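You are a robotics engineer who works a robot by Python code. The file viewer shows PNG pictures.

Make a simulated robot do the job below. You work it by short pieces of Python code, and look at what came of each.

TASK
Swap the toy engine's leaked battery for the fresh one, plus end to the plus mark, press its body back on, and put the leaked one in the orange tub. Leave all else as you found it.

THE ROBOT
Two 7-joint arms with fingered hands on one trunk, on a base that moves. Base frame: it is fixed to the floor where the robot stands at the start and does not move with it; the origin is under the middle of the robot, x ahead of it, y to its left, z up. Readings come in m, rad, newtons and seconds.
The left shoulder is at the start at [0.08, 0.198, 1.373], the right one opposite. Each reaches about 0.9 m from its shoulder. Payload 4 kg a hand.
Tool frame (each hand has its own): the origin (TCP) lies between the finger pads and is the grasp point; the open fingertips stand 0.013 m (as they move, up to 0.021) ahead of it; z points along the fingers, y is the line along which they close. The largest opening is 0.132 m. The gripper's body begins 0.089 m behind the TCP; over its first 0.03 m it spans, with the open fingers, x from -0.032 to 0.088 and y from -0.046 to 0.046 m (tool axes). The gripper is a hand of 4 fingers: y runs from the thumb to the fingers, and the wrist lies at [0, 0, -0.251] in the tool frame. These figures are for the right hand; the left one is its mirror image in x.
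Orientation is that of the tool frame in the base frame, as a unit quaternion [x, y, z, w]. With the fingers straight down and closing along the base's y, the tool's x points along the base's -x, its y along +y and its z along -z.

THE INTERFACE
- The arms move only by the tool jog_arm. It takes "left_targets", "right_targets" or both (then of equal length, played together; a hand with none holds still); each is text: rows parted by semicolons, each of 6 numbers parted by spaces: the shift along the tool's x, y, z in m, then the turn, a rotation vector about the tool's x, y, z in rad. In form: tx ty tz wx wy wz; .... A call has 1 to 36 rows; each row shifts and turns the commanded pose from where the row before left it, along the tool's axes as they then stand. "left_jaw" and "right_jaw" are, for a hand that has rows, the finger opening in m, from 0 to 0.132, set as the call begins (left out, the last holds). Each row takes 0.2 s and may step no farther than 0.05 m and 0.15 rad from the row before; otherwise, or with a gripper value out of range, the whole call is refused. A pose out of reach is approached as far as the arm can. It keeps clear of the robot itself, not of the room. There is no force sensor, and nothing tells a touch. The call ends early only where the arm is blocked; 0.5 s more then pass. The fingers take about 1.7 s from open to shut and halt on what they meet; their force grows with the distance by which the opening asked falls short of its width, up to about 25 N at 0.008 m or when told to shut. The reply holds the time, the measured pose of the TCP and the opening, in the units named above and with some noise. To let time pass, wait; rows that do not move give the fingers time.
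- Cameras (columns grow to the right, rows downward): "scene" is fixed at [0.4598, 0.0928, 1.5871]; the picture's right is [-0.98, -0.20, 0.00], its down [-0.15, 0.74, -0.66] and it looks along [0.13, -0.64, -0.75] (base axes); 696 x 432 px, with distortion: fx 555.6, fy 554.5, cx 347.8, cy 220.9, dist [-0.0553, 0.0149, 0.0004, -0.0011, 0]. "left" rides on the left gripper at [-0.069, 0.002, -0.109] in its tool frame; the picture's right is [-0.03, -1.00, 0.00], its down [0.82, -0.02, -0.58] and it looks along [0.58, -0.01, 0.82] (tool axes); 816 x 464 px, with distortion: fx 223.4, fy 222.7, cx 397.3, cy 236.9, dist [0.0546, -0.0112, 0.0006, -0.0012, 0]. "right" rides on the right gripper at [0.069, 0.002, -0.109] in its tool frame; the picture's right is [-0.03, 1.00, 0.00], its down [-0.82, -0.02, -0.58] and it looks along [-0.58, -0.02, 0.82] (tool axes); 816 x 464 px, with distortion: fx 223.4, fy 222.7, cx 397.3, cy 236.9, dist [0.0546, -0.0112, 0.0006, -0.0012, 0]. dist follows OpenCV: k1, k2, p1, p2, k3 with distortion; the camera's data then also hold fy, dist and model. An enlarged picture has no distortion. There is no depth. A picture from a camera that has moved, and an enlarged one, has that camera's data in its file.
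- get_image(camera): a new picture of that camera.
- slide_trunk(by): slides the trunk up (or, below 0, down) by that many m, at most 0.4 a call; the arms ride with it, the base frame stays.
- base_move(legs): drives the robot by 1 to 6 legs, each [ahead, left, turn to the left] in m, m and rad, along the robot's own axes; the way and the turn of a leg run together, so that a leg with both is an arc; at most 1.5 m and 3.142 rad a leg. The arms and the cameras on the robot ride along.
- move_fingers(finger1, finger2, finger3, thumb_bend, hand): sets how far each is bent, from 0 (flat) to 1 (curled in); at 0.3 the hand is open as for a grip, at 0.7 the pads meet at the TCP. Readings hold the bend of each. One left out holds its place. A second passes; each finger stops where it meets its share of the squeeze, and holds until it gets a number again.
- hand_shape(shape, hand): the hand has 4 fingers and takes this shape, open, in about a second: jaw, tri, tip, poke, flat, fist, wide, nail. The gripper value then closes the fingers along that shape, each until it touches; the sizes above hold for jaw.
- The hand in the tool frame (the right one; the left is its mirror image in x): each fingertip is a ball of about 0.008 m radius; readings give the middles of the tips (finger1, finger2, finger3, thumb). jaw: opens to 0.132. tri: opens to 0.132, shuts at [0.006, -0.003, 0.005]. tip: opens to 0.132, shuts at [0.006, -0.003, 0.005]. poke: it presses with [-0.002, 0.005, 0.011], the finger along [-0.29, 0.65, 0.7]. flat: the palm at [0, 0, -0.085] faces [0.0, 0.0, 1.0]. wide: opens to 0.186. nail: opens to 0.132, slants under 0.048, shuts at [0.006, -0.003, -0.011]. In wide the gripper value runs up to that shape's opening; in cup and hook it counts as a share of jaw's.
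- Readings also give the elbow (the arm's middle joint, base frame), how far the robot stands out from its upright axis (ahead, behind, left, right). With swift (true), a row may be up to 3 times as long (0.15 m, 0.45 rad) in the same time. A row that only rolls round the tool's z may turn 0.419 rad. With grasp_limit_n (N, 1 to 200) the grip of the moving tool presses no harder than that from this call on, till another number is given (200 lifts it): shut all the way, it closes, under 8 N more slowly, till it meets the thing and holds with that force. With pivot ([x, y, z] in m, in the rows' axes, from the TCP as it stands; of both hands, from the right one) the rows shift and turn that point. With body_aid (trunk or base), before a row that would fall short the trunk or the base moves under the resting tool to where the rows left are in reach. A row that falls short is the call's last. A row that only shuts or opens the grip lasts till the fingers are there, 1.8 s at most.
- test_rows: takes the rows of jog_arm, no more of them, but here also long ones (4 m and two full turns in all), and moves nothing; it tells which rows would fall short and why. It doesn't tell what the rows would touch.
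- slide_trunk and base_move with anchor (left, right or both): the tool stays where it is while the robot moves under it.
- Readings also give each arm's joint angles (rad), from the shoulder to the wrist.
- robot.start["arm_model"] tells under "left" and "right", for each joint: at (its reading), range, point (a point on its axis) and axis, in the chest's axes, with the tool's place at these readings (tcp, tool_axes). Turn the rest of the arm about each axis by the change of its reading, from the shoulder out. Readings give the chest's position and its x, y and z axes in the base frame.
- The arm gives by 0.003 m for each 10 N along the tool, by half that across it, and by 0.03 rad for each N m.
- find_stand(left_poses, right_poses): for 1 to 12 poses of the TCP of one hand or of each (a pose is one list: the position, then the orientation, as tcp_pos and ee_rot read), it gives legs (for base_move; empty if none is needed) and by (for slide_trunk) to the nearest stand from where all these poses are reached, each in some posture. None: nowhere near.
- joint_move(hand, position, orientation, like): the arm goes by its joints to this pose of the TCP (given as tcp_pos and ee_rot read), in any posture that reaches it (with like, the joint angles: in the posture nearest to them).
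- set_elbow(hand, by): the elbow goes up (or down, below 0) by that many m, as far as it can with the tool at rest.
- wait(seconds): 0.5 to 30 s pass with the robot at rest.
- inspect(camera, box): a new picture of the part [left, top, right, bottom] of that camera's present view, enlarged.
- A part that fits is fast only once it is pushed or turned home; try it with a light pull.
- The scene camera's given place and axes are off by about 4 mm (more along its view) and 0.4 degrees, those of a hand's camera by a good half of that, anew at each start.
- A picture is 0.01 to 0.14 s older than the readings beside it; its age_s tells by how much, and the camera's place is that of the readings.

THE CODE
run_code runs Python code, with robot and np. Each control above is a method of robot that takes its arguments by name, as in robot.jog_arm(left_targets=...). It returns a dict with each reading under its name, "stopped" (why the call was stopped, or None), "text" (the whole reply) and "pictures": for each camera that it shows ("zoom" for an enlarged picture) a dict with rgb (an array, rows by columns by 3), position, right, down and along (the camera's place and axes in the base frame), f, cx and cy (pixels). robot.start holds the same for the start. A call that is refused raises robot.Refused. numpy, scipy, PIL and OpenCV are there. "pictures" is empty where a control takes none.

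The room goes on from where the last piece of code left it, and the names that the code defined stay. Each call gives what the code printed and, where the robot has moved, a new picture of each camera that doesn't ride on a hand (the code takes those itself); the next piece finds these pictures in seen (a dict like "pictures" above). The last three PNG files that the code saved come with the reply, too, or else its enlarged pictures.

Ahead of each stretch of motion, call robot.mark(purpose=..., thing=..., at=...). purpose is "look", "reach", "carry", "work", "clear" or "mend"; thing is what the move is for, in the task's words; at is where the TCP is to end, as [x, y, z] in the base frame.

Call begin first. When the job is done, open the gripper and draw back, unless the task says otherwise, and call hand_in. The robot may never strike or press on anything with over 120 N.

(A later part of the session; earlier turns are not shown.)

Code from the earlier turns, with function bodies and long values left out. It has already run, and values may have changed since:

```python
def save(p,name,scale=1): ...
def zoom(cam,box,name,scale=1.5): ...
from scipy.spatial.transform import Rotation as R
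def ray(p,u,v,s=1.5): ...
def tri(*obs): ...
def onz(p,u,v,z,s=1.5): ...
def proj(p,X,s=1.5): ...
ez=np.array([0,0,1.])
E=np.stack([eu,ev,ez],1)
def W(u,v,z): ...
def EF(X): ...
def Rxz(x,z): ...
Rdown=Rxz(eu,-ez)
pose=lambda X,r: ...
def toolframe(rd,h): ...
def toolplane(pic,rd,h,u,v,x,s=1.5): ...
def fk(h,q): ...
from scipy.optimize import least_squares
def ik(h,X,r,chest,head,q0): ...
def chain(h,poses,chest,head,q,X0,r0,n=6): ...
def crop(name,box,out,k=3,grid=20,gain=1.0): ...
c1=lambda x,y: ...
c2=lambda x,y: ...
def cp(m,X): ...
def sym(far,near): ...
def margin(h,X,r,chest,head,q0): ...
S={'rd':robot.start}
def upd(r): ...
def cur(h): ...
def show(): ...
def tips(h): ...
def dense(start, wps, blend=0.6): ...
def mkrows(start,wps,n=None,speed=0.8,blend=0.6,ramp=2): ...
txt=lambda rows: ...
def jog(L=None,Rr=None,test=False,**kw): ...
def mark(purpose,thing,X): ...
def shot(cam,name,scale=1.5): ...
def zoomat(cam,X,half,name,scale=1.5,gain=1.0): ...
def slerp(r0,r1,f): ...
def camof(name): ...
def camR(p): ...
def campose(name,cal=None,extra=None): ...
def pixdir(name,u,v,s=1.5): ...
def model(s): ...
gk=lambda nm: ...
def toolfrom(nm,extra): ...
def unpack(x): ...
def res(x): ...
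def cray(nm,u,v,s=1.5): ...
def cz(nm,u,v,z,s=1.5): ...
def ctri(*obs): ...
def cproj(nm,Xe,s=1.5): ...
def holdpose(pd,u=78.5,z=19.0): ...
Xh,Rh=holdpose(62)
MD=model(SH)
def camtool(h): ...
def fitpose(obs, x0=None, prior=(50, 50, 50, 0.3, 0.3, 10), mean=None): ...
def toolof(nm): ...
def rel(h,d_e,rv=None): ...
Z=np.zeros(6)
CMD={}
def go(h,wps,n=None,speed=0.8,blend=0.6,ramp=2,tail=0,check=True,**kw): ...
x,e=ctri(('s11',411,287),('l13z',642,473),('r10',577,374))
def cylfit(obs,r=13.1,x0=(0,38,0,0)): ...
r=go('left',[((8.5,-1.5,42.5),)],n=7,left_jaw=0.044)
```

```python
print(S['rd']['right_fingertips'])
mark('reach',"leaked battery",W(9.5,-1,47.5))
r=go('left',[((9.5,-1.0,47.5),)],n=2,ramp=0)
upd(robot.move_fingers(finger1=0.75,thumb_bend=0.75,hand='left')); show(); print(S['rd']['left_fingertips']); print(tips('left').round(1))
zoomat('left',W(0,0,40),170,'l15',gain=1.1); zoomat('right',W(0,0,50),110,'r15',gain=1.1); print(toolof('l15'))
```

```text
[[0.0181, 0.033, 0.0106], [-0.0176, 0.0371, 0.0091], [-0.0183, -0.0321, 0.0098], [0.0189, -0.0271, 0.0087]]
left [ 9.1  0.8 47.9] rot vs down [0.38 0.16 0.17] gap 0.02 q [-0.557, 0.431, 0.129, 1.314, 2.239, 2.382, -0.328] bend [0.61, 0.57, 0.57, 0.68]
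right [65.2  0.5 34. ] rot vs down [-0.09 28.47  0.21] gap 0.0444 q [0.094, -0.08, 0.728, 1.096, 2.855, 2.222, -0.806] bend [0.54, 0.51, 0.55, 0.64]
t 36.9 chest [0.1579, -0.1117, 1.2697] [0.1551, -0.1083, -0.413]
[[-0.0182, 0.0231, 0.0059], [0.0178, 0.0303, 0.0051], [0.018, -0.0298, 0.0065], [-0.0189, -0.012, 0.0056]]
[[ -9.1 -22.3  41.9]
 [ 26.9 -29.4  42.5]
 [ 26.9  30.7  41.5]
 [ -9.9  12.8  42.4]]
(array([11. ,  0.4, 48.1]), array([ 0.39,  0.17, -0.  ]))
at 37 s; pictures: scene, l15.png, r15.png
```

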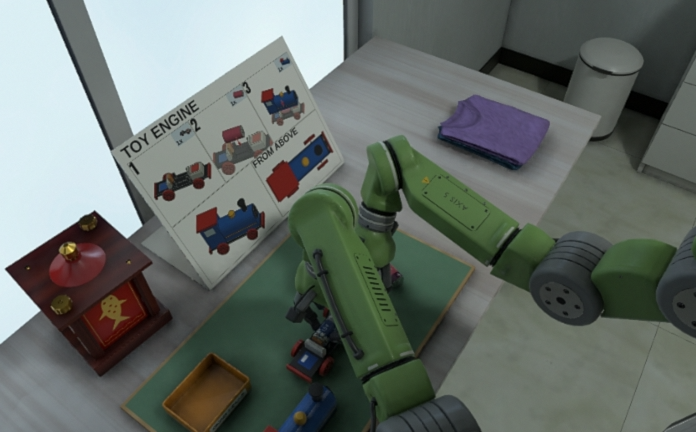

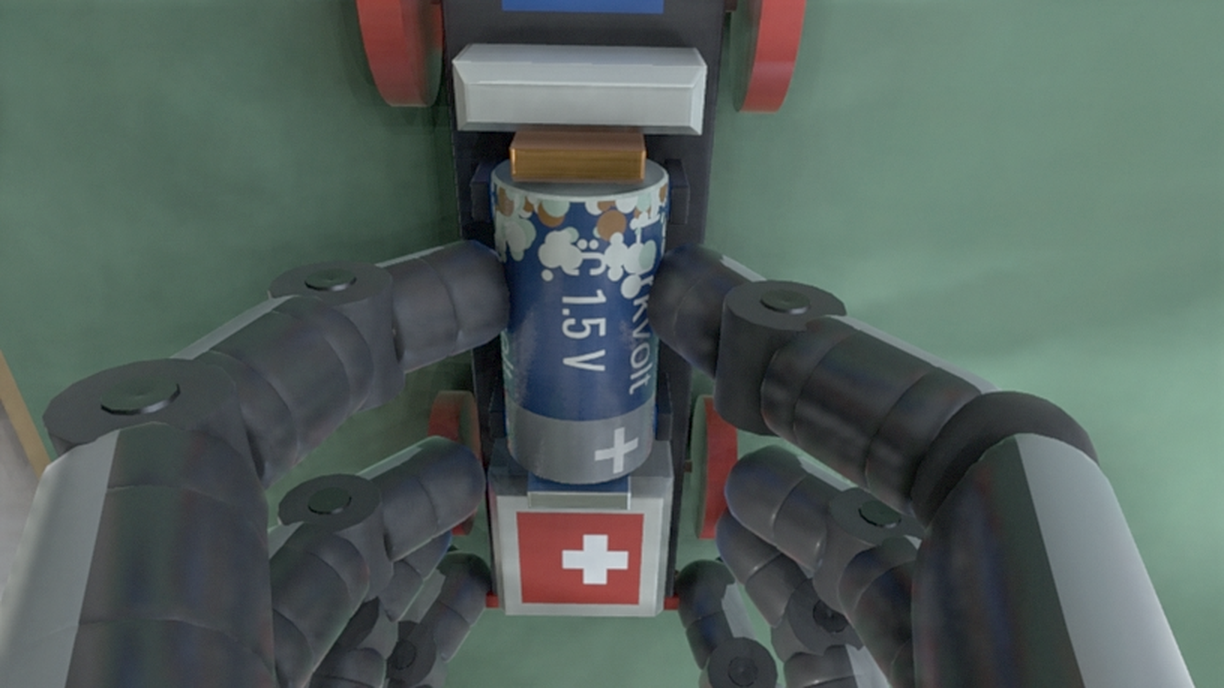

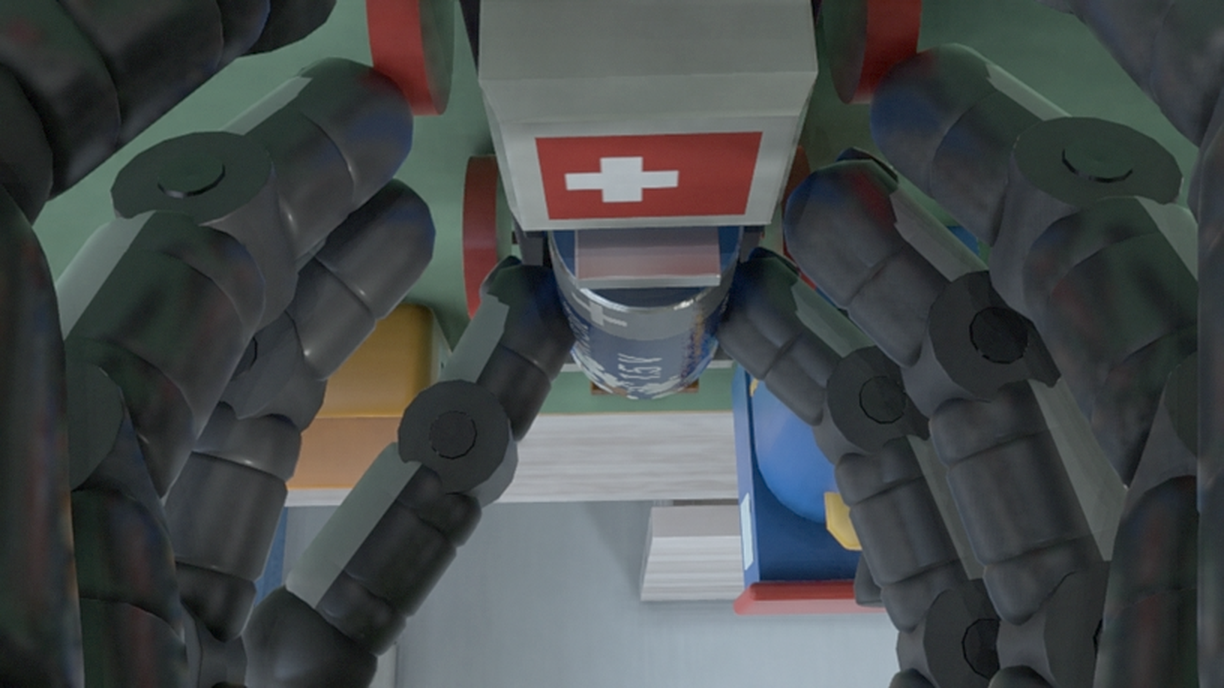

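```python
print(cylfit([('l15',492,185),('l15',506,420),('l15',668,190),('l15',658,400),('r15',551,250),('r15',742,250)],x0=(-3,38,0,0)))
def ballfit(obs,r=8.13,x0=(-9,0,40),u=None):
    rs=[cray(*o) for o in obs]
    def f(x): return [np.linalg.norm(np.cross(W(*x)-o,d))*1000-r for o,d in rs]+([(x[0]-u)/1] if u is not None else [])
    s=least_squares(f,x0); return s.x.round(1),np.abs(s.fun).max().round(2)
print(ballfit([('l15',510,292),('l15',500,255),('l15',470,241),('l15',495,330),('r15',725,280),('r15',719,310),('r15',760,252)],x0=(-9,-22,42),u=-9))
print(ballfit([('l15',647,295),('l15',660,262),('l15',690,245),('l15',660,335),('r15',550,266),('r15',520,263),('r15',485,300)],x0=(-9,13,42),u=-9))
print(cproj('r15',[(-9,-3,38),(-9,-22,42),(-9,13,42)]))
```

```text
(array([-3.97, 39.44,  1.34,  0.01]), array([-0.04,  0.65, -0.18, -0.22,  0.45, -0.58,  0.45,  0.01]))
(array([ -8.1, -23.1,  42.2]), np.float64(0.94))
(array([-8.2, 13.9, 43.2]), np.float64(0.77))
[[642.0646 284.0404]
 [766.9524 306.628 ]
 [538.6744 311.1483]]
at 37 s; pictures: none, as the robot has not moved
```

```python
mark('work',"leaked battery",W(9.5,2,66))
r=go('left',[((9.5,1.8,48.0),),((9.5,2,66),)],n=7,blend=0.03,ramp=2); show(); print(tips('left').round(1))
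zoomat('left',W(0,0,55),170,'l16',gain=1.1); zoomat('right',W(10,0,45),150,'r16',gain=1.1)
```

```text
left [ 9.2  1.8 68.5] rot vs down [0.22 0.13 0.17] gap 0.02 q [-0.553, 0.424, 0.178, 1.323, 2.168, 2.48, -0.401] bend [0.6, 0.57, 0.57, 0.69]
right [65.1  0.7 34.3] rot vs down [-0.19 28.53  0.21] gap 0.0446 q [0.094, -0.079, 0.728, 1.094, 2.855, 2.22, -0.805] bend [0.53, 0.51, 0.55, 0.64]
t 38.7 chest [0.1576, -0.1118, 1.2697] [0.155, -0.1083, -0.413]
[[ -9.  -22.1  62.2]
 [ 27.  -28.4  63.2]
 [ 27.1  31.7  62.1]
 [-10.2  12.4  62.5]]
at 39 s; pictures: scene, l16.png, r16.png
```

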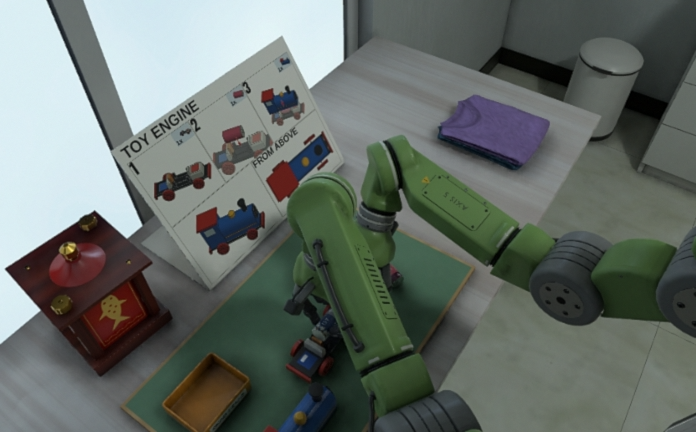

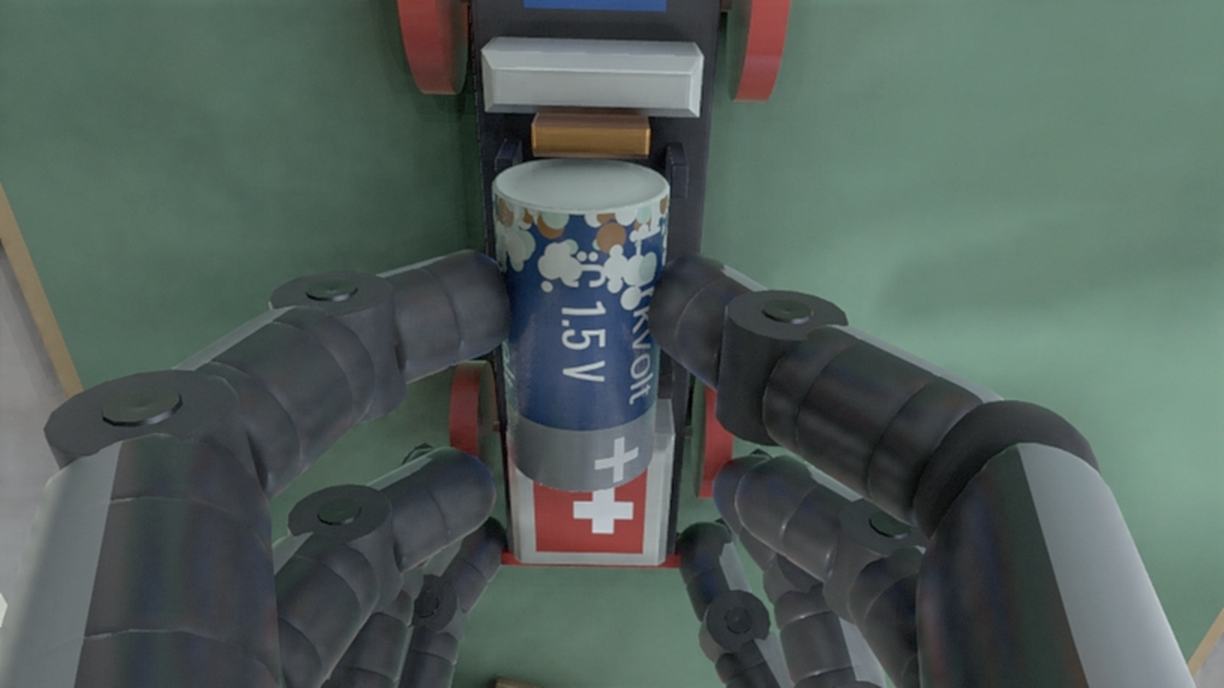

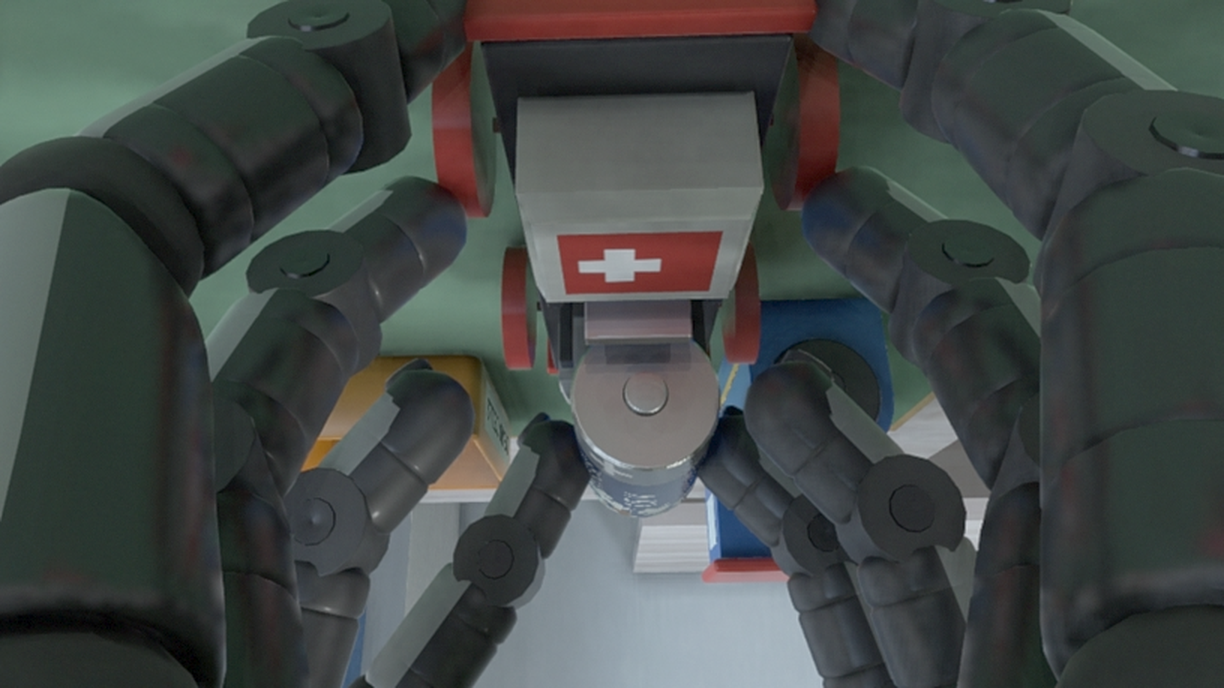

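```python
def cu(nm,u,v,U,s=1.5):
    o,d=cray(nm,u,v,s); oe=EF(o); de=E.T@d; return oe+de*(U-oe[0])/de[0]
for nm,uv,U in [('thumb k2',(493,558),0),('k2 edge',(453,560),0),('f1 k2',(823,523),0),('f3 k2',(315,518),36),('f2 k2',(912,508),36),('f2 k2 edge',(965,510),36),('f2 tip',(795,408),27),('nub',(646,394),25.5),('face top',(646,465),24.3),('face bot',(646,335),24.3),('face l',(571,397),24.3),('face r',(721,395),24.3)]:
    print(nm,cu('r16',*uv,U).round(1))
print(toolof('l16'))
# fresh battery
def cylfit2(obs,c0,ang,r=13.1):
    rs=[cray(*o) for o in obs]
    def f(x):
        d=np.array([np.cos(np.radians(x[2])),np.sin(np.radians(x[2])),0]); n0=np.array([-d[1],d[0],0]); c=W(*(np.array([c0[0],c0[1],x[1]])+x[0]*n0)); out=[]
        for o,dd in rs:
            n=np.cross(E@d,dd); n/=np.linalg.norm(n); out.append(abs((o-c)@n)*1000-r)
        return out
    s=least_squares(f,[0,13.6,ang]); x=s.x; d=np.array([np.cos(np.radians(x[2])),np.sin(np.radians(x[2])),0]); n0=np.array([-d[1],d[0],0])
    return np.array([c0[0],c0[1],x[1]])+x[0]*n0,x[2],s.fun.round(1)
print(cylfit2([('l5c',503,201),('l5c',768,278),('l5c',459,358),('l5c',733,433),('b0',483,152),('b0',694,377),('b0',350,275),('b0',558,498),('rb0',428,358),('rb0',604,184),('rb0',538,470),('rb0',722,300)],(168,-18.7),-109))
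print('ends',cz('l5c',770,360,26.5).round(1),cz('l5c',480,295,26.5).round(1))
print('rail',ctri(('l5c',530,183),('b0',540,510)),ctri(('l5c',750,245),('b0',368,318)))
```

```text
thumb k2 [ 0.  24.5 81.6]
k2 edge [ 0.  31.8 81.8]
f1 k2 [  0.  -36.   76.6]
f3 k2 [36.  46.5 79. ]
f2 k2 [ 36.  -41.3  79.1]
f2 k2 edge [ 36.  -49.   79.6]
f2 tip [ 27.  -27.7  61.9]
nub [25.5 -3.5 58.6]
face top [24.3 -3.1 70.1]
face bot [24.3 -3.9 47.9]
face l [24.3  9.2 58.6]
face r [ 24.3 -16.1  58.8]
(array([10.2,  2.1, 69. ]), array([0.3 , 0.17, 0.2 ]))
(array([168.2126, -18.7774,  13.2332]), np.float64(-110.01386404215981), array([ 0.1,  0.3, -0.5, -0.7,  0.3, -0.1, -0.9, -0.9, -0.9, -0.7, -0.4,
       -0.4]))
ends [163.1   5.2  26.5] [150.7 -39.2  26.5]
rail (array([150.1, -33.6,   1.7]), array([0.8, 0.8])) (array([163.5,   2.9,   1.8]), array([1.7, 1.7]))
at 39 s; pictures: none, as the robot has not moved
```

```python
CMD['left']=(W(9.7,2,68.7),Rdown); CMD['right']=(Xh+E@np.array([0,-0.7,-1.3])/1000,Rh)
yaw=lambda deg:R.from_euler('z',deg,degrees=True)*Rdown
bdir=np.array([np.cos(np.radians(-110)),np.sin(np.radians(-110)),0]); bc=np.array([168.1,-19,13.4])
def both(Lw,Rw,n,lpre=0,rpre=0,lpost=0,rpost=0,lk={},rk={},**kw):
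    Lw=[(W(*w[0]),w[1]) for w in Lw]; Rw=[(W(*w[0]),w[1]) for w in Rw]
    L=np.r_[np.zeros((lpre,6)),mkrows(CMD['left'],Lw,n=n-lpre-lpost,**lk),np.zeros((lpost,6))]
    Rr=np.r_[np.zeros((rpre,6)),mkrows(CMD['right'],Rw,n=n-rpre-rpost,**rk),np.zeros((rpost,6))]
    t=robot.test_rows(left_targets=txt(L),right_targets=txt(Rr))['text']
    if 'every row' not in t: print('NOT MOVED',t); return None
    r=jog(L,Rr,**kw)
    for h,w in (('left',Lw),('right',Rw)): CMD[h]=cur(h) if r['stopped'] else w[-1]
    return r
back=EF(Xh-Rh.apply([0,0,0.04])); hov=bc-18*bdir; hov[2]=62
mark('carry',"leaked battery",W(-190,94,58))
r=both([((9,2,86),Rdown),((-40,22,92),yaw(12)),((-175,88,80),yaw(82)),((-190,94,58),yaw(90))],
       [(back,Rh),((150,0,85),slerp(Rh,yaw(-110),0.5)),(hov,yaw(-110))],n=22,rpre=3,lk=dict(blend=0.35),rk=dict(blend=0.5),right_jaw=0.084)
show()
zoomat('left',W(-190,88,20),220,'l17',gain=1.1); zoomat('right',W(*bc),130,'r17',gain=1.1); zoomat('scene',W(0,0,30),60,'s17',gain=1.1)
```

```text
left [-191.4   93.6   56.7] rot vs down [ 0.25  0.14 89.53] gap 0.02 q [-0.115, 0.553, 0.019, 1.295, 2.244, 2.377, 0.799] bend [0.6, 0.57, 0.57, 0.69]
right [175.   -1.4  61.1] rot vs down [   0.07    0.11 -109.96] gap 0.0851 q [0.072, -0.072, 0.731, 1.265, 2.166, 2.489, 0.86] bend [0.45, 0.44, 0.45, 0.44]
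t 43.7 chest [0.159, -0.1113, 1.2686] [0.155, -0.1083, -0.413]
at 44 s; pictures: scene, l17.png, r17.png, s17.png
```

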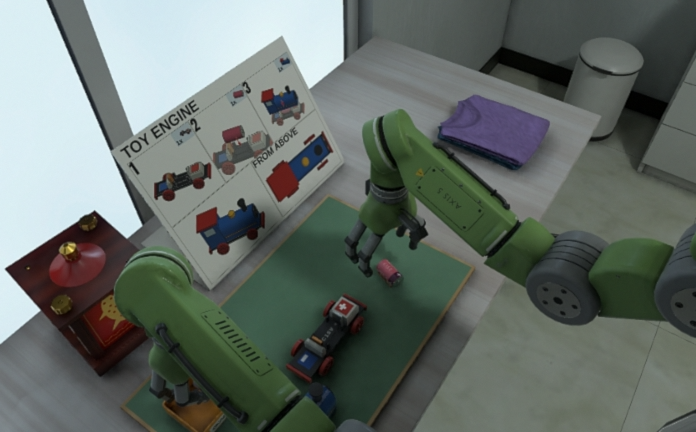

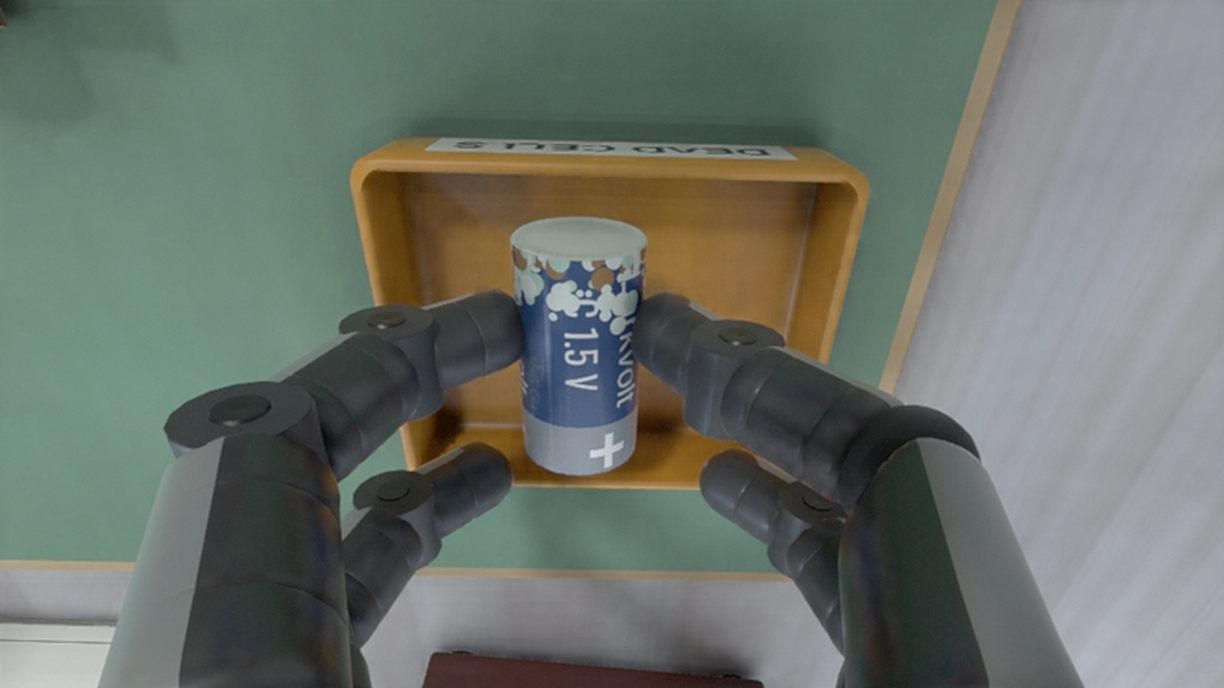

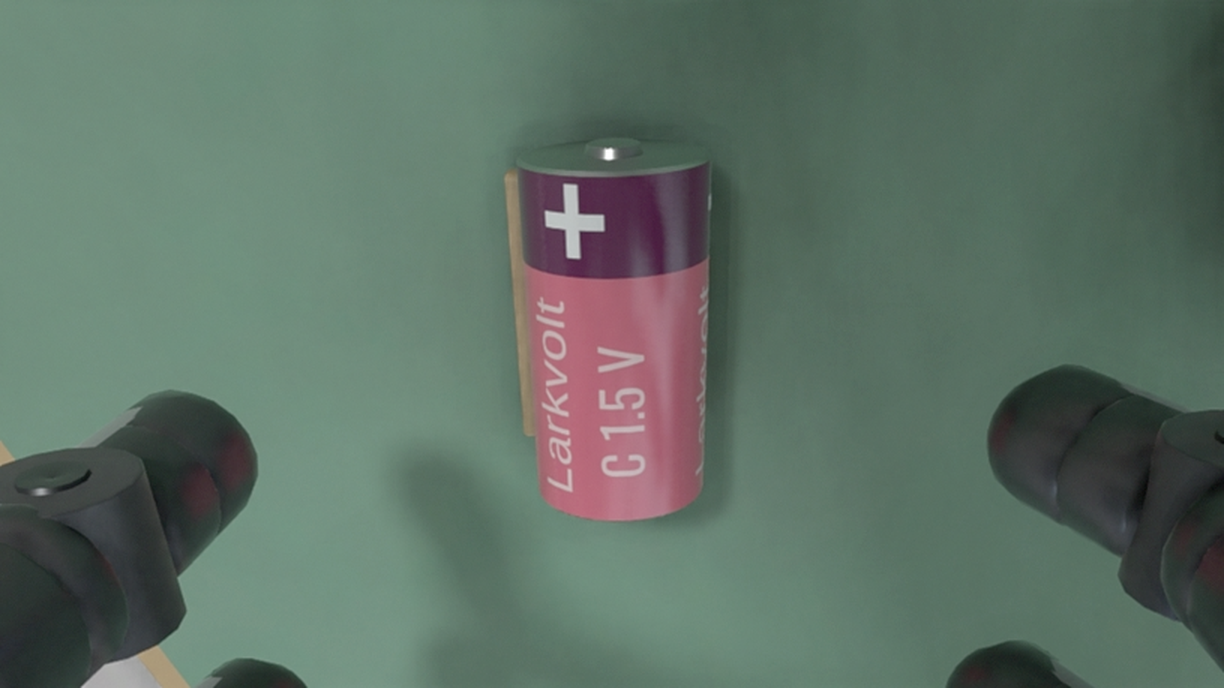

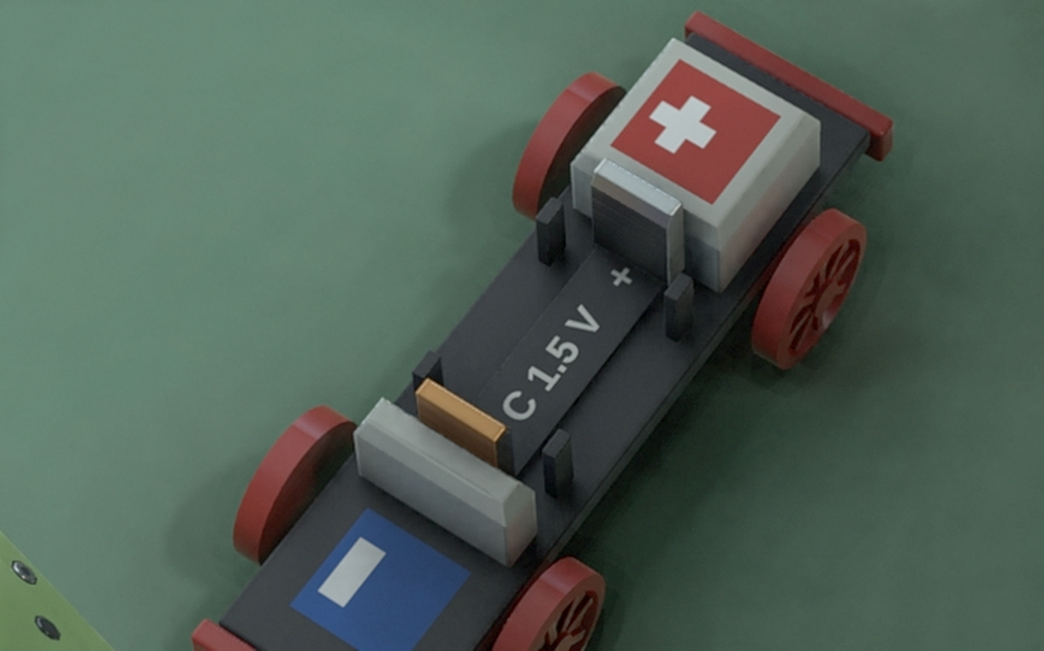

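```python
print('tub inner',[cz('l17',*uv,29.5).round(1) for uv in [(363,195),(858,205),(600,176),(600,482),(414,455),(825,340)]],toolof('l17'))
c,ang,f=cylfit2([('r17',518,170),('r17',540,485),('r17',711,165),('r17',704,480)]+[('l5c',503,201),('l5c',768,278),('l5c',459,358),('l5c',733,433)],(168,-18.7),-109); print(c,ang,f)
print(cylfit2([('r17',518,170),('r17',540,485),('r17',711,165),('r17',704,480)],(168,-18.7),-109))
pe=cz('r17',614,174,c[2]+13.1); me=cz('r17',623,520,c[2]+13.1); print(pe,me,(pe+me)/2,np.linalg.norm(pe-me),toolof('r17'))
MD.update(pFF=(59.3,11.8,44),pFN=(59.3,-11.8,44),pRN=(35.6,-11.8,44),pRF=(35.6,11.8,44),plFF=(30,8.8,49.5),plFN=(30,-8.8,49.5),plRF=(26.5,8.8,49.5),plRN=(26.5,-8.8,49.5))
print([cz('s17',*uv,25).round(1) for uv in [(369,509),(470,574),(290,605)]],[cz('s17',*uv,49.3).round(1) for uv in [(417,391),(428,378),(505,429),(495,443)]])
CH=fitpose([('s17','pFF',680,59),('s17','pFN',781,117),('s17','pRN',713,204),('s17','pRF',611,144),('s17','btF',697,11),('s17','btN',892,122),('s17','rbtF',191,636),('s17','whF',824,292),('s17','plFF',604,160),('s17','plRN',671,217)],prior=(50,50,0.3,.1,.1,10))
```

```text
tub inner [array([-137.2,   53.7,   29.5]), array([-242. ,   53.5,   29.5]), array([-187. ,   49. ,   29.5]), array([-188.1,  127.9,   29.5]), array([-137.5,  119.8,   29.5]), array([-241.7,   84.2,   29.5])] (array([-189.7,   92.7,   56.5]), array([ 0.18,  0.27, 89.64]))
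[169.2882 -19.1637  11.403 ] -109.7986676897499 [-0.2 -0.  -0.1 -0.  -0.2 -0.1 -0.1 -0.1]
(array([169.2714, -19.1587,  10.551 ]), np.float64(-109.83772949390301), array([-0.1,  0.1, -0.1,  0.1]))
[161.878  -39.9065  24.503 ] [177.9097   4.8285  24.503 ] [169.8938 -17.539   24.503 ] 47.52089827261192 (array([176. ,  -1.1,  60.9]), array([  -0.  ,   -0.02, -109.95]))
[array([-46.1,   8. ,  25. ]), array([-46.1, -15.5,  25. ]), array([-69.8,   8.2,  25. ])] [array([-31.4,   6.1,  49.3]), array([-28.1,   6.1,  49.3]), array([-28.6, -11.9,  49.3]), array([-31.9, -12.1,  49.3])]
pose [-1.5  -2.97  0.12 -0.02 -0.01  0.47] rms mm 0.4
at 44 s; pictures: none, as the robot has not moved
```

```python
cl=EF(CMD['left'][0]); cr=EF(CMD['right'][0])
mark('carry',"leaked battery",W(-189.5,93,26.5))
r=both([(cl+[1,-0.5,-30.2],CMD['left'][1])],[(cr+[-0.15,-0.1,-40.5],CMD['right'][1])],n=7,right_jaw=0.046); show()
print(tips('left').round(1),tips('right').round(1))
zoomat('left',W(-190,88,20),220,'l18',gain=1.1); zoomat('right',W(*bc),150,'r18',gain=1.1); print(toolof('l18'),toolof('r18'))
```

```text
left [-189.2   93.6   26.6] rot vs down [ 0.14  0.21 90.  ] gap 0.02 q [-0.119, 0.564, -0.031, 1.248, 2.347, 2.224, 0.911] bend [0.6, 0.57, 0.57, 0.69]
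right [174.6  -1.8  22.2] rot vs down [   0.11   -0.07 -109.96] gap 0.0449 q [0.07, -0.03, 0.593, 1.274, 2.288, 2.318, 0.981] bend [0.56, 0.56, 0.56, 0.56]
t 45.6 chest [0.1587, -0.1111, 1.2687] [0.155, -0.1083, -0.413]
[[-165.3   75.4   20.3]
 [-158.9  111.4   21.4]
 [-219.   111.6   20.2]
 [-199.8   74.3   20.6]] [[139.5  -8.2  17.6]
 [153.   24.6  17.1]
 [209.9   5.2  16.2]
 [197.1 -28.7  16.5]]
(array([-187.3,   93.7,   26.6]), array([ 0.18,  0.21, 89.96])) (array([175.1,  -0.1,  21.6]), array([   0.03,   -0.05, -109.89]))
at 46 s; pictures: scene, l18.png, r18.png
```

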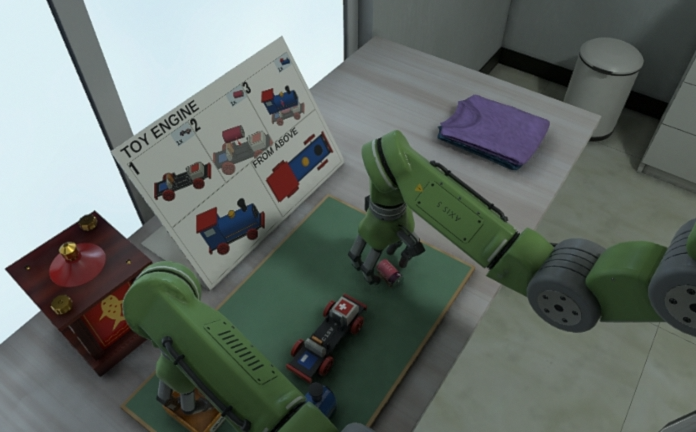

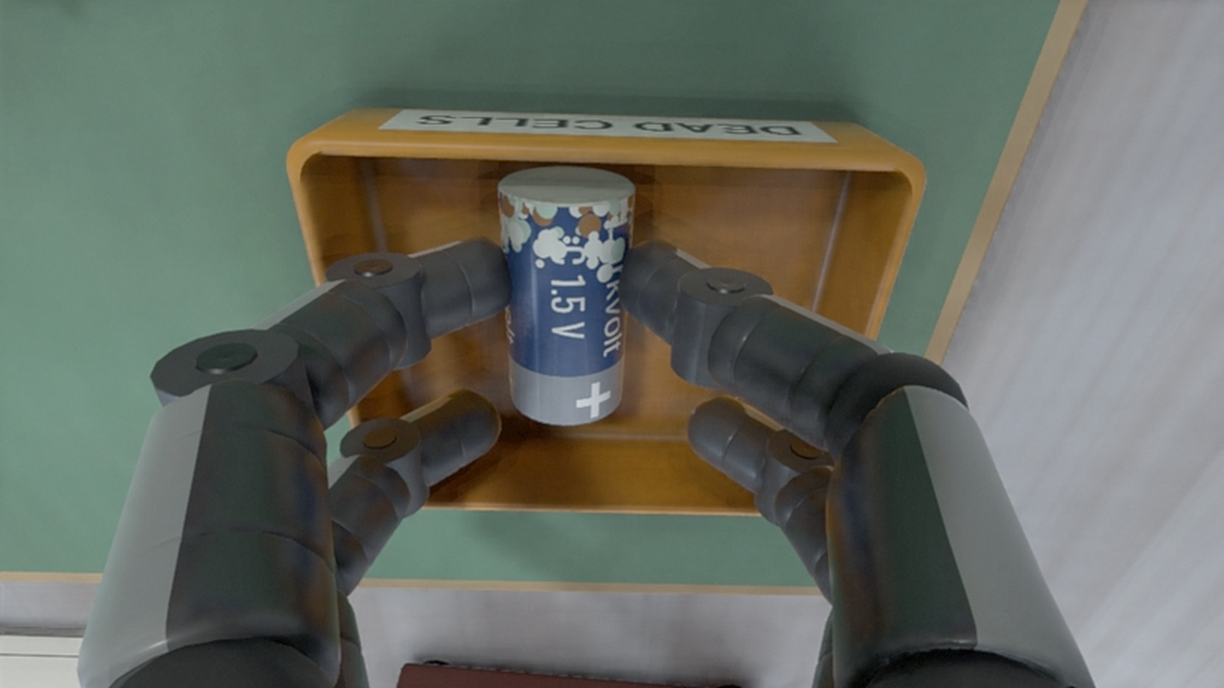

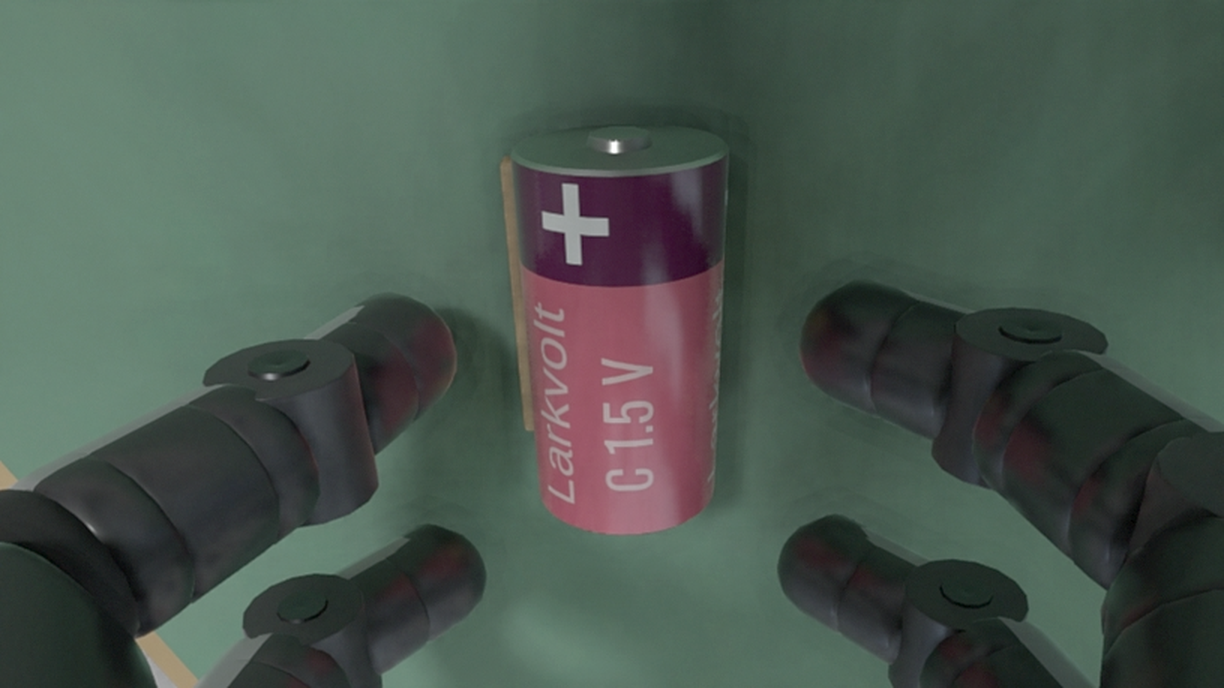

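```python
mark('reach',"fresh battery",W(175,-1,20))
d=rel('right',(0,0,-2.0))
jog([Z]*6,[d]+[Z]*5,left_jaw=0.046,right_jaw=0.014); CMD['right']=(CMD['right'][0]-ez*0.002,CMD['right'][1]); show()
print(S['rd']['left_fingertips'],S['rd']['right_fingertips'])
zoomat('left',W(-190,88,20),220,'l19',gain=1.1); zoomat('right',W(*bc),150,'r19',gain=1.1)
```

```text
left [-189.9   94.4   29.5] rot vs down [ 0.28 -0.04 90.11] gap 0.0519 q [-0.119, 0.562, -0.03, 1.251, 2.346, 2.224, 0.911] bend [0.56, 0.51, 0.53, 0.56]
right [175.3  -1.3  19. ] rot vs down [   0.19    0.04 -109.96] gap 0.0191 q [0.072, -0.028, 0.586, 1.274, 2.293, 2.309, 0.986] bend [0.64, 0.73, 0.73, 0.64]
t 47.3 chest [0.1592, -0.112, 1.2692] [0.1551, -0.1082, -0.413]
[[-0.0183, 0.0322, 0.0049], [0.0181, 0.0393, 0.0046], [0.0179, -0.036, 0.0045], [-0.0191, -0.0314, 0.0051]] [[0.0177, 0.0172, 0.0054], [-0.0171, 0.0049, -0.0008], [-0.0179, -0.0051, 0.0004], [0.0176, -0.0173, 0.0051]]
at 47 s; pictures: scene, l19.png, r19.png
```

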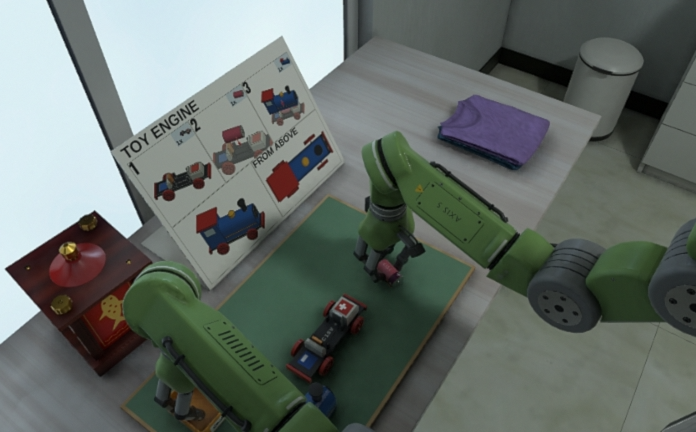

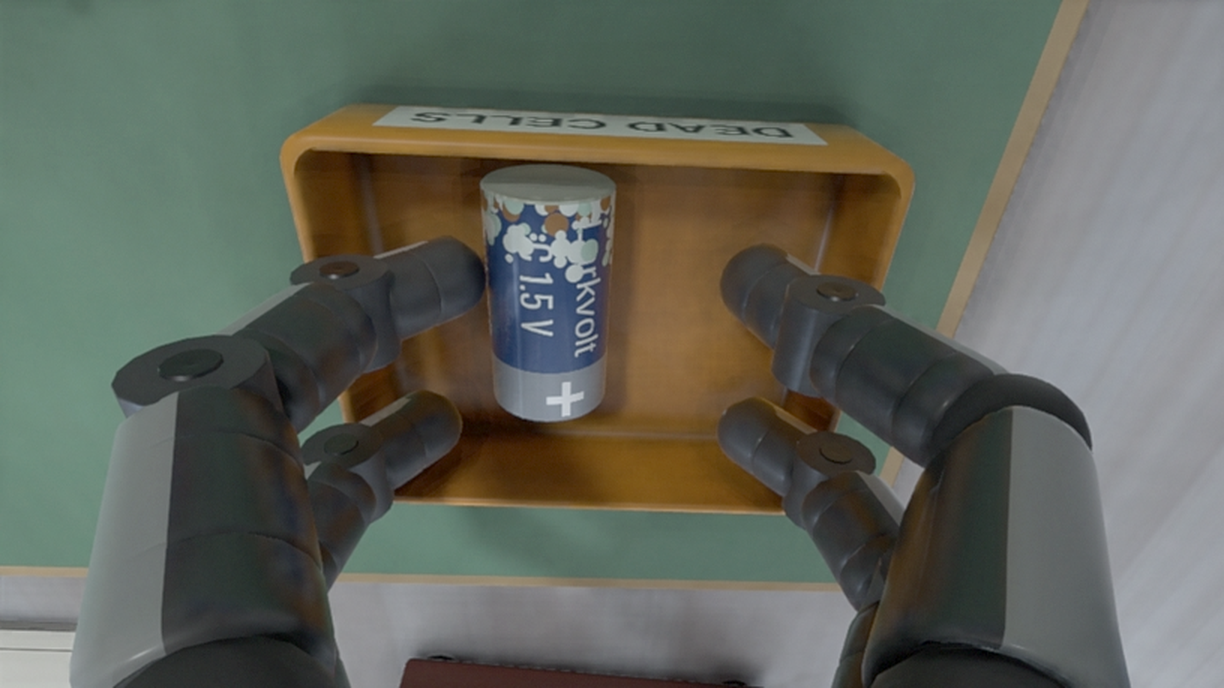

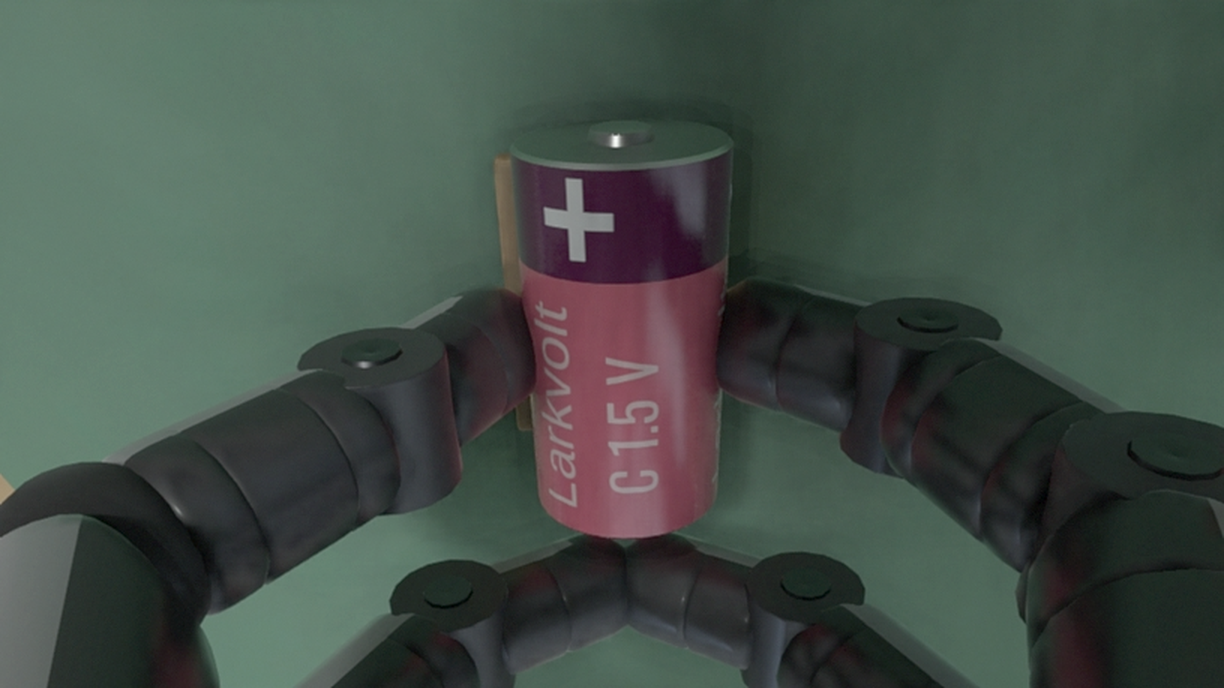

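```python
cl=EF(CMD['left'][0]); cr=EF(CMD['right'][0])
mark('carry',"fresh battery",W(175,-1,35))
r=both([(cl+[0,0,50],CMD['left'][1])],[(cr+[0,0,15],CMD['right'][1])],n=5)
upd(robot.move_fingers(finger2=0.42,finger3=0.42,hand='right')); show()
print(S['rd']['right_fingertips'])
zoomat('left',W(-190,88,20),220,'l20',gain=1.1); zoomat('right',W(*(bc+[0,0,15])),150,'r20',gain=1.1); zoomat('scene',W(*(bc+[0,0,15])),40,'s20',gain=1.1)
```

```text
left [-189.4   96.    74.9] rot vs down [ 0.07  0.11 90.11] gap 0.0471 q [-0.119, 0.545, 0.068, 1.306, 2.175, 2.473, 0.738] bend [0.56, 0.56, 0.56, 0.56]
right [174.2  -0.3  34.5] rot vs down [   0.19    0.04 -109.96] gap 0.0211 q [0.07, -0.04, 0.632, 1.278, 2.25, 2.374, 0.944] bend [0.64, 0.48, 0.48, 0.64]
t 50.1 chest [0.1589, -0.1129, 1.2687] [0.155, -0.1083, -0.413]
[[0.0177, 0.0172, 0.0054], [-0.018, 0.0429, 0.0072], [-0.019, -0.0445, 0.0074], [0.0173, -0.0179, 0.0051]]
at 50 s; pictures: scene, l20.png, r20.png, s20.png
```

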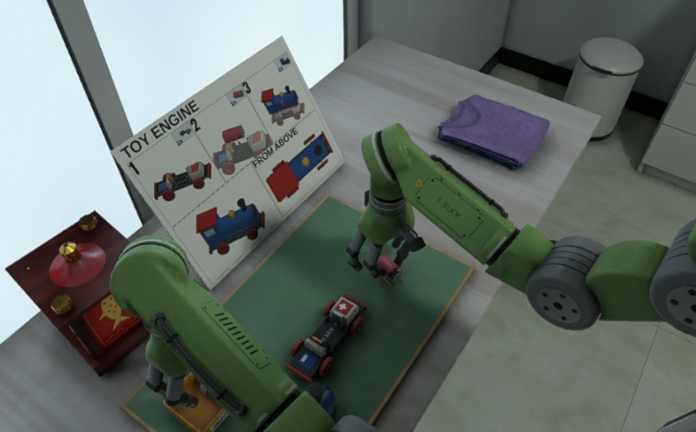

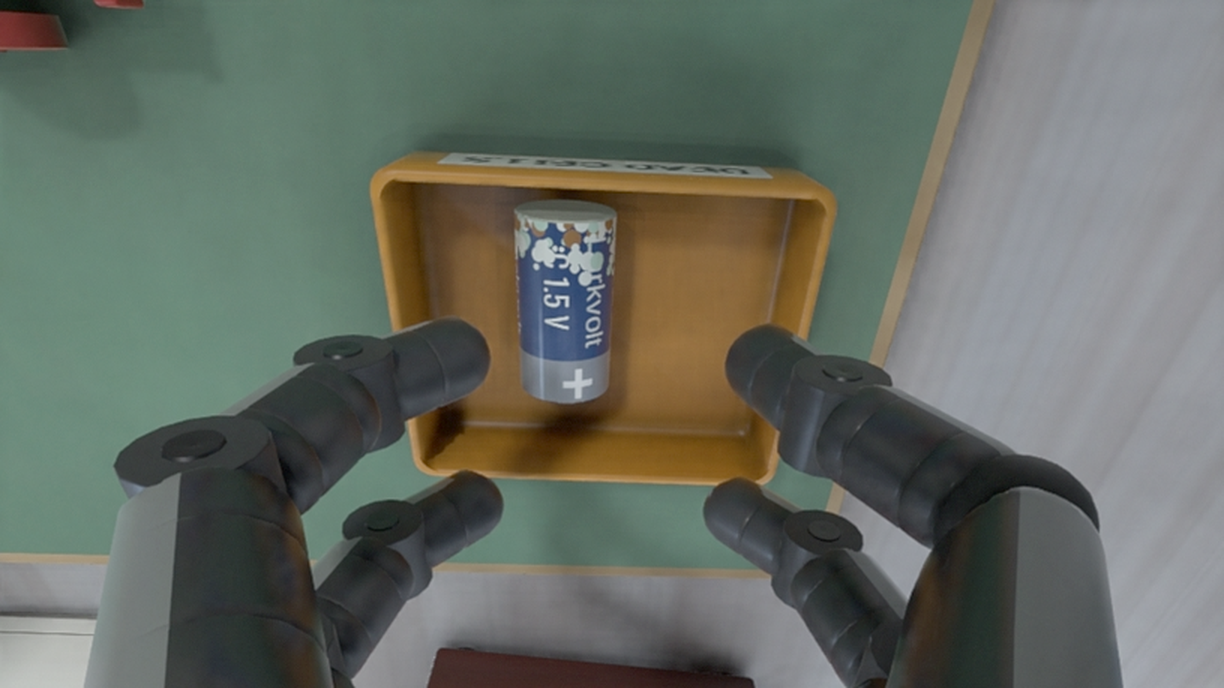

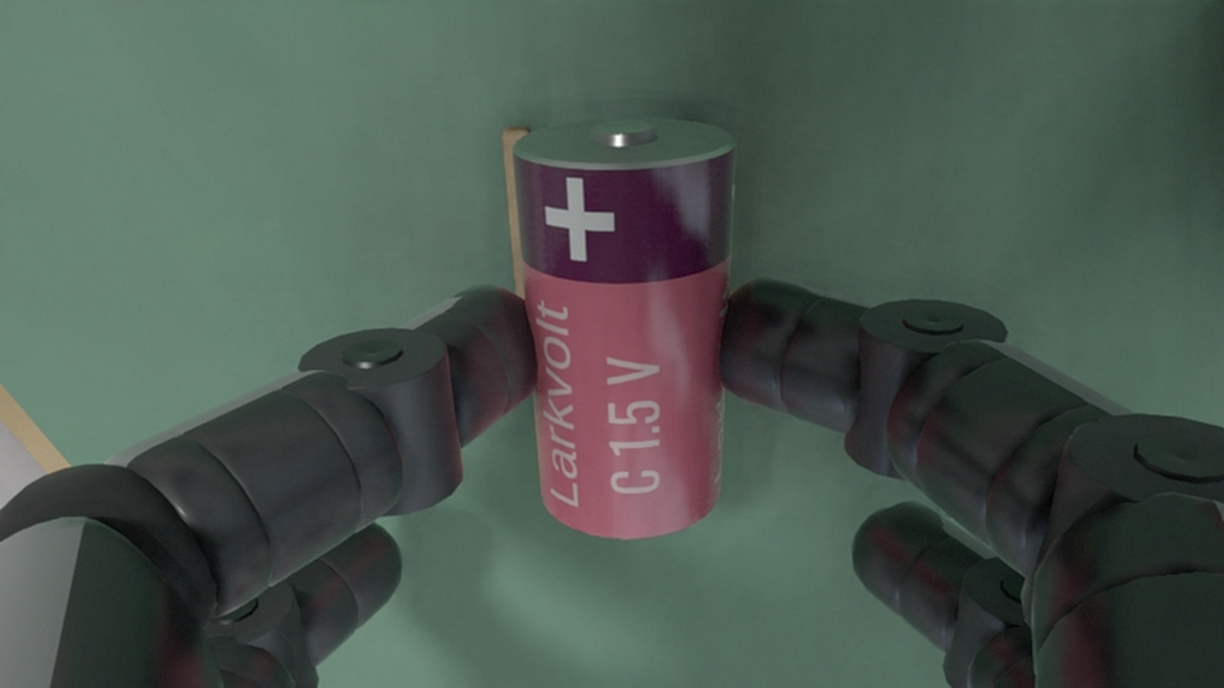

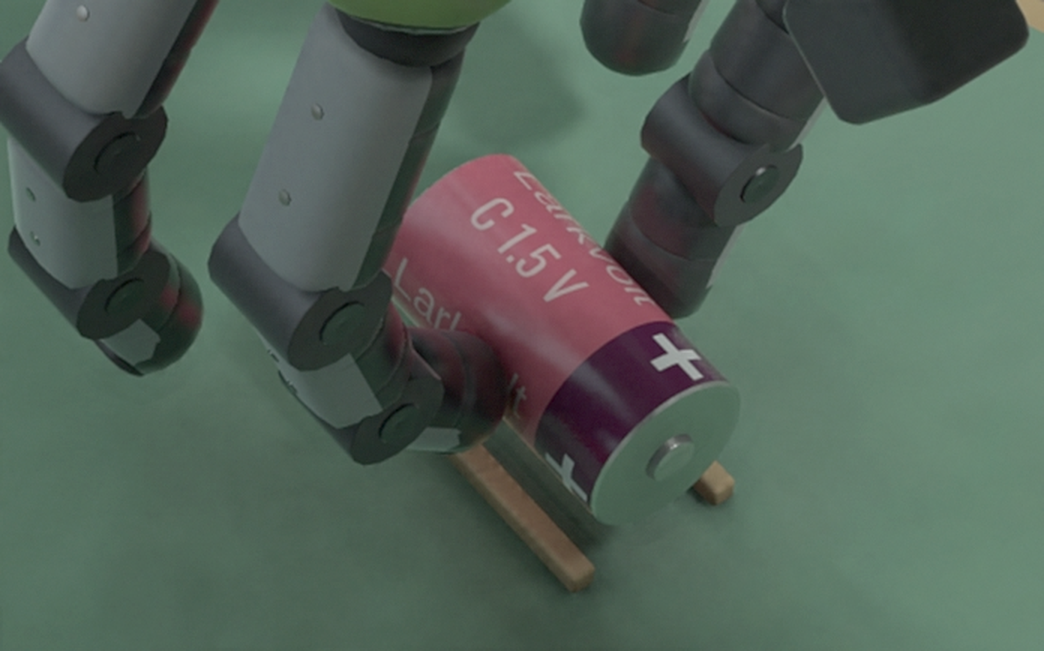

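```python
mark('carry',"fresh battery",W(-19.5,-3,76))
r=go('right',[((170,-1,62),yaw(-104)),((110,-2,88),yaw(-62)),((10,-3,86),yaw(-8)),((-19.5,-3,76),yaw(0.5))],n=19,blend=0.6); show()
print(S['rd']['right_fingertips'])
zoomat('right',W(0,-3,50),190,'r21',gain=1.1); zoomat('right',W(30,-3,55),95,'r21z',gain=1.1); zoomat('scene',W(0,-3,50),45,'s21',gain=1.1); print(toolof('r21'))
```

```text
left [-189.7   96.    74.8] rot vs down [ 0.07  0.11 90.11] gap 0.0471 q [-0.119, 0.545, 0.068, 1.306, 2.175, 2.473, 0.738] bend [0.56, 0.56, 0.56, 0.56]
right [-20.9  -2.6  74.9] rot vs down [ 0.13 -0.22  0.33] gap 0.0211 q [-0.379, -0.058, 0.944, 0.979, 2.246, 2.374, -0.534] bend [0.64, 0.48, 0.47, 0.64]
t 55.0 chest [0.1592, -0.1124, 1.2687] [0.155, -0.1083, -0.413]
[[0.0177, 0.0172, 0.0054], [-0.0185, 0.0436, 0.0067], [-0.0183, -0.0447, 0.0066], [0.0173, -0.0179, 0.0051]]
(array([-19.2,  -0.4,  74.2]), array([ 0.12, -0.25,  0.46]))
at 55 s; pictures: scene, r21.png, r21z.png, s21.png
```

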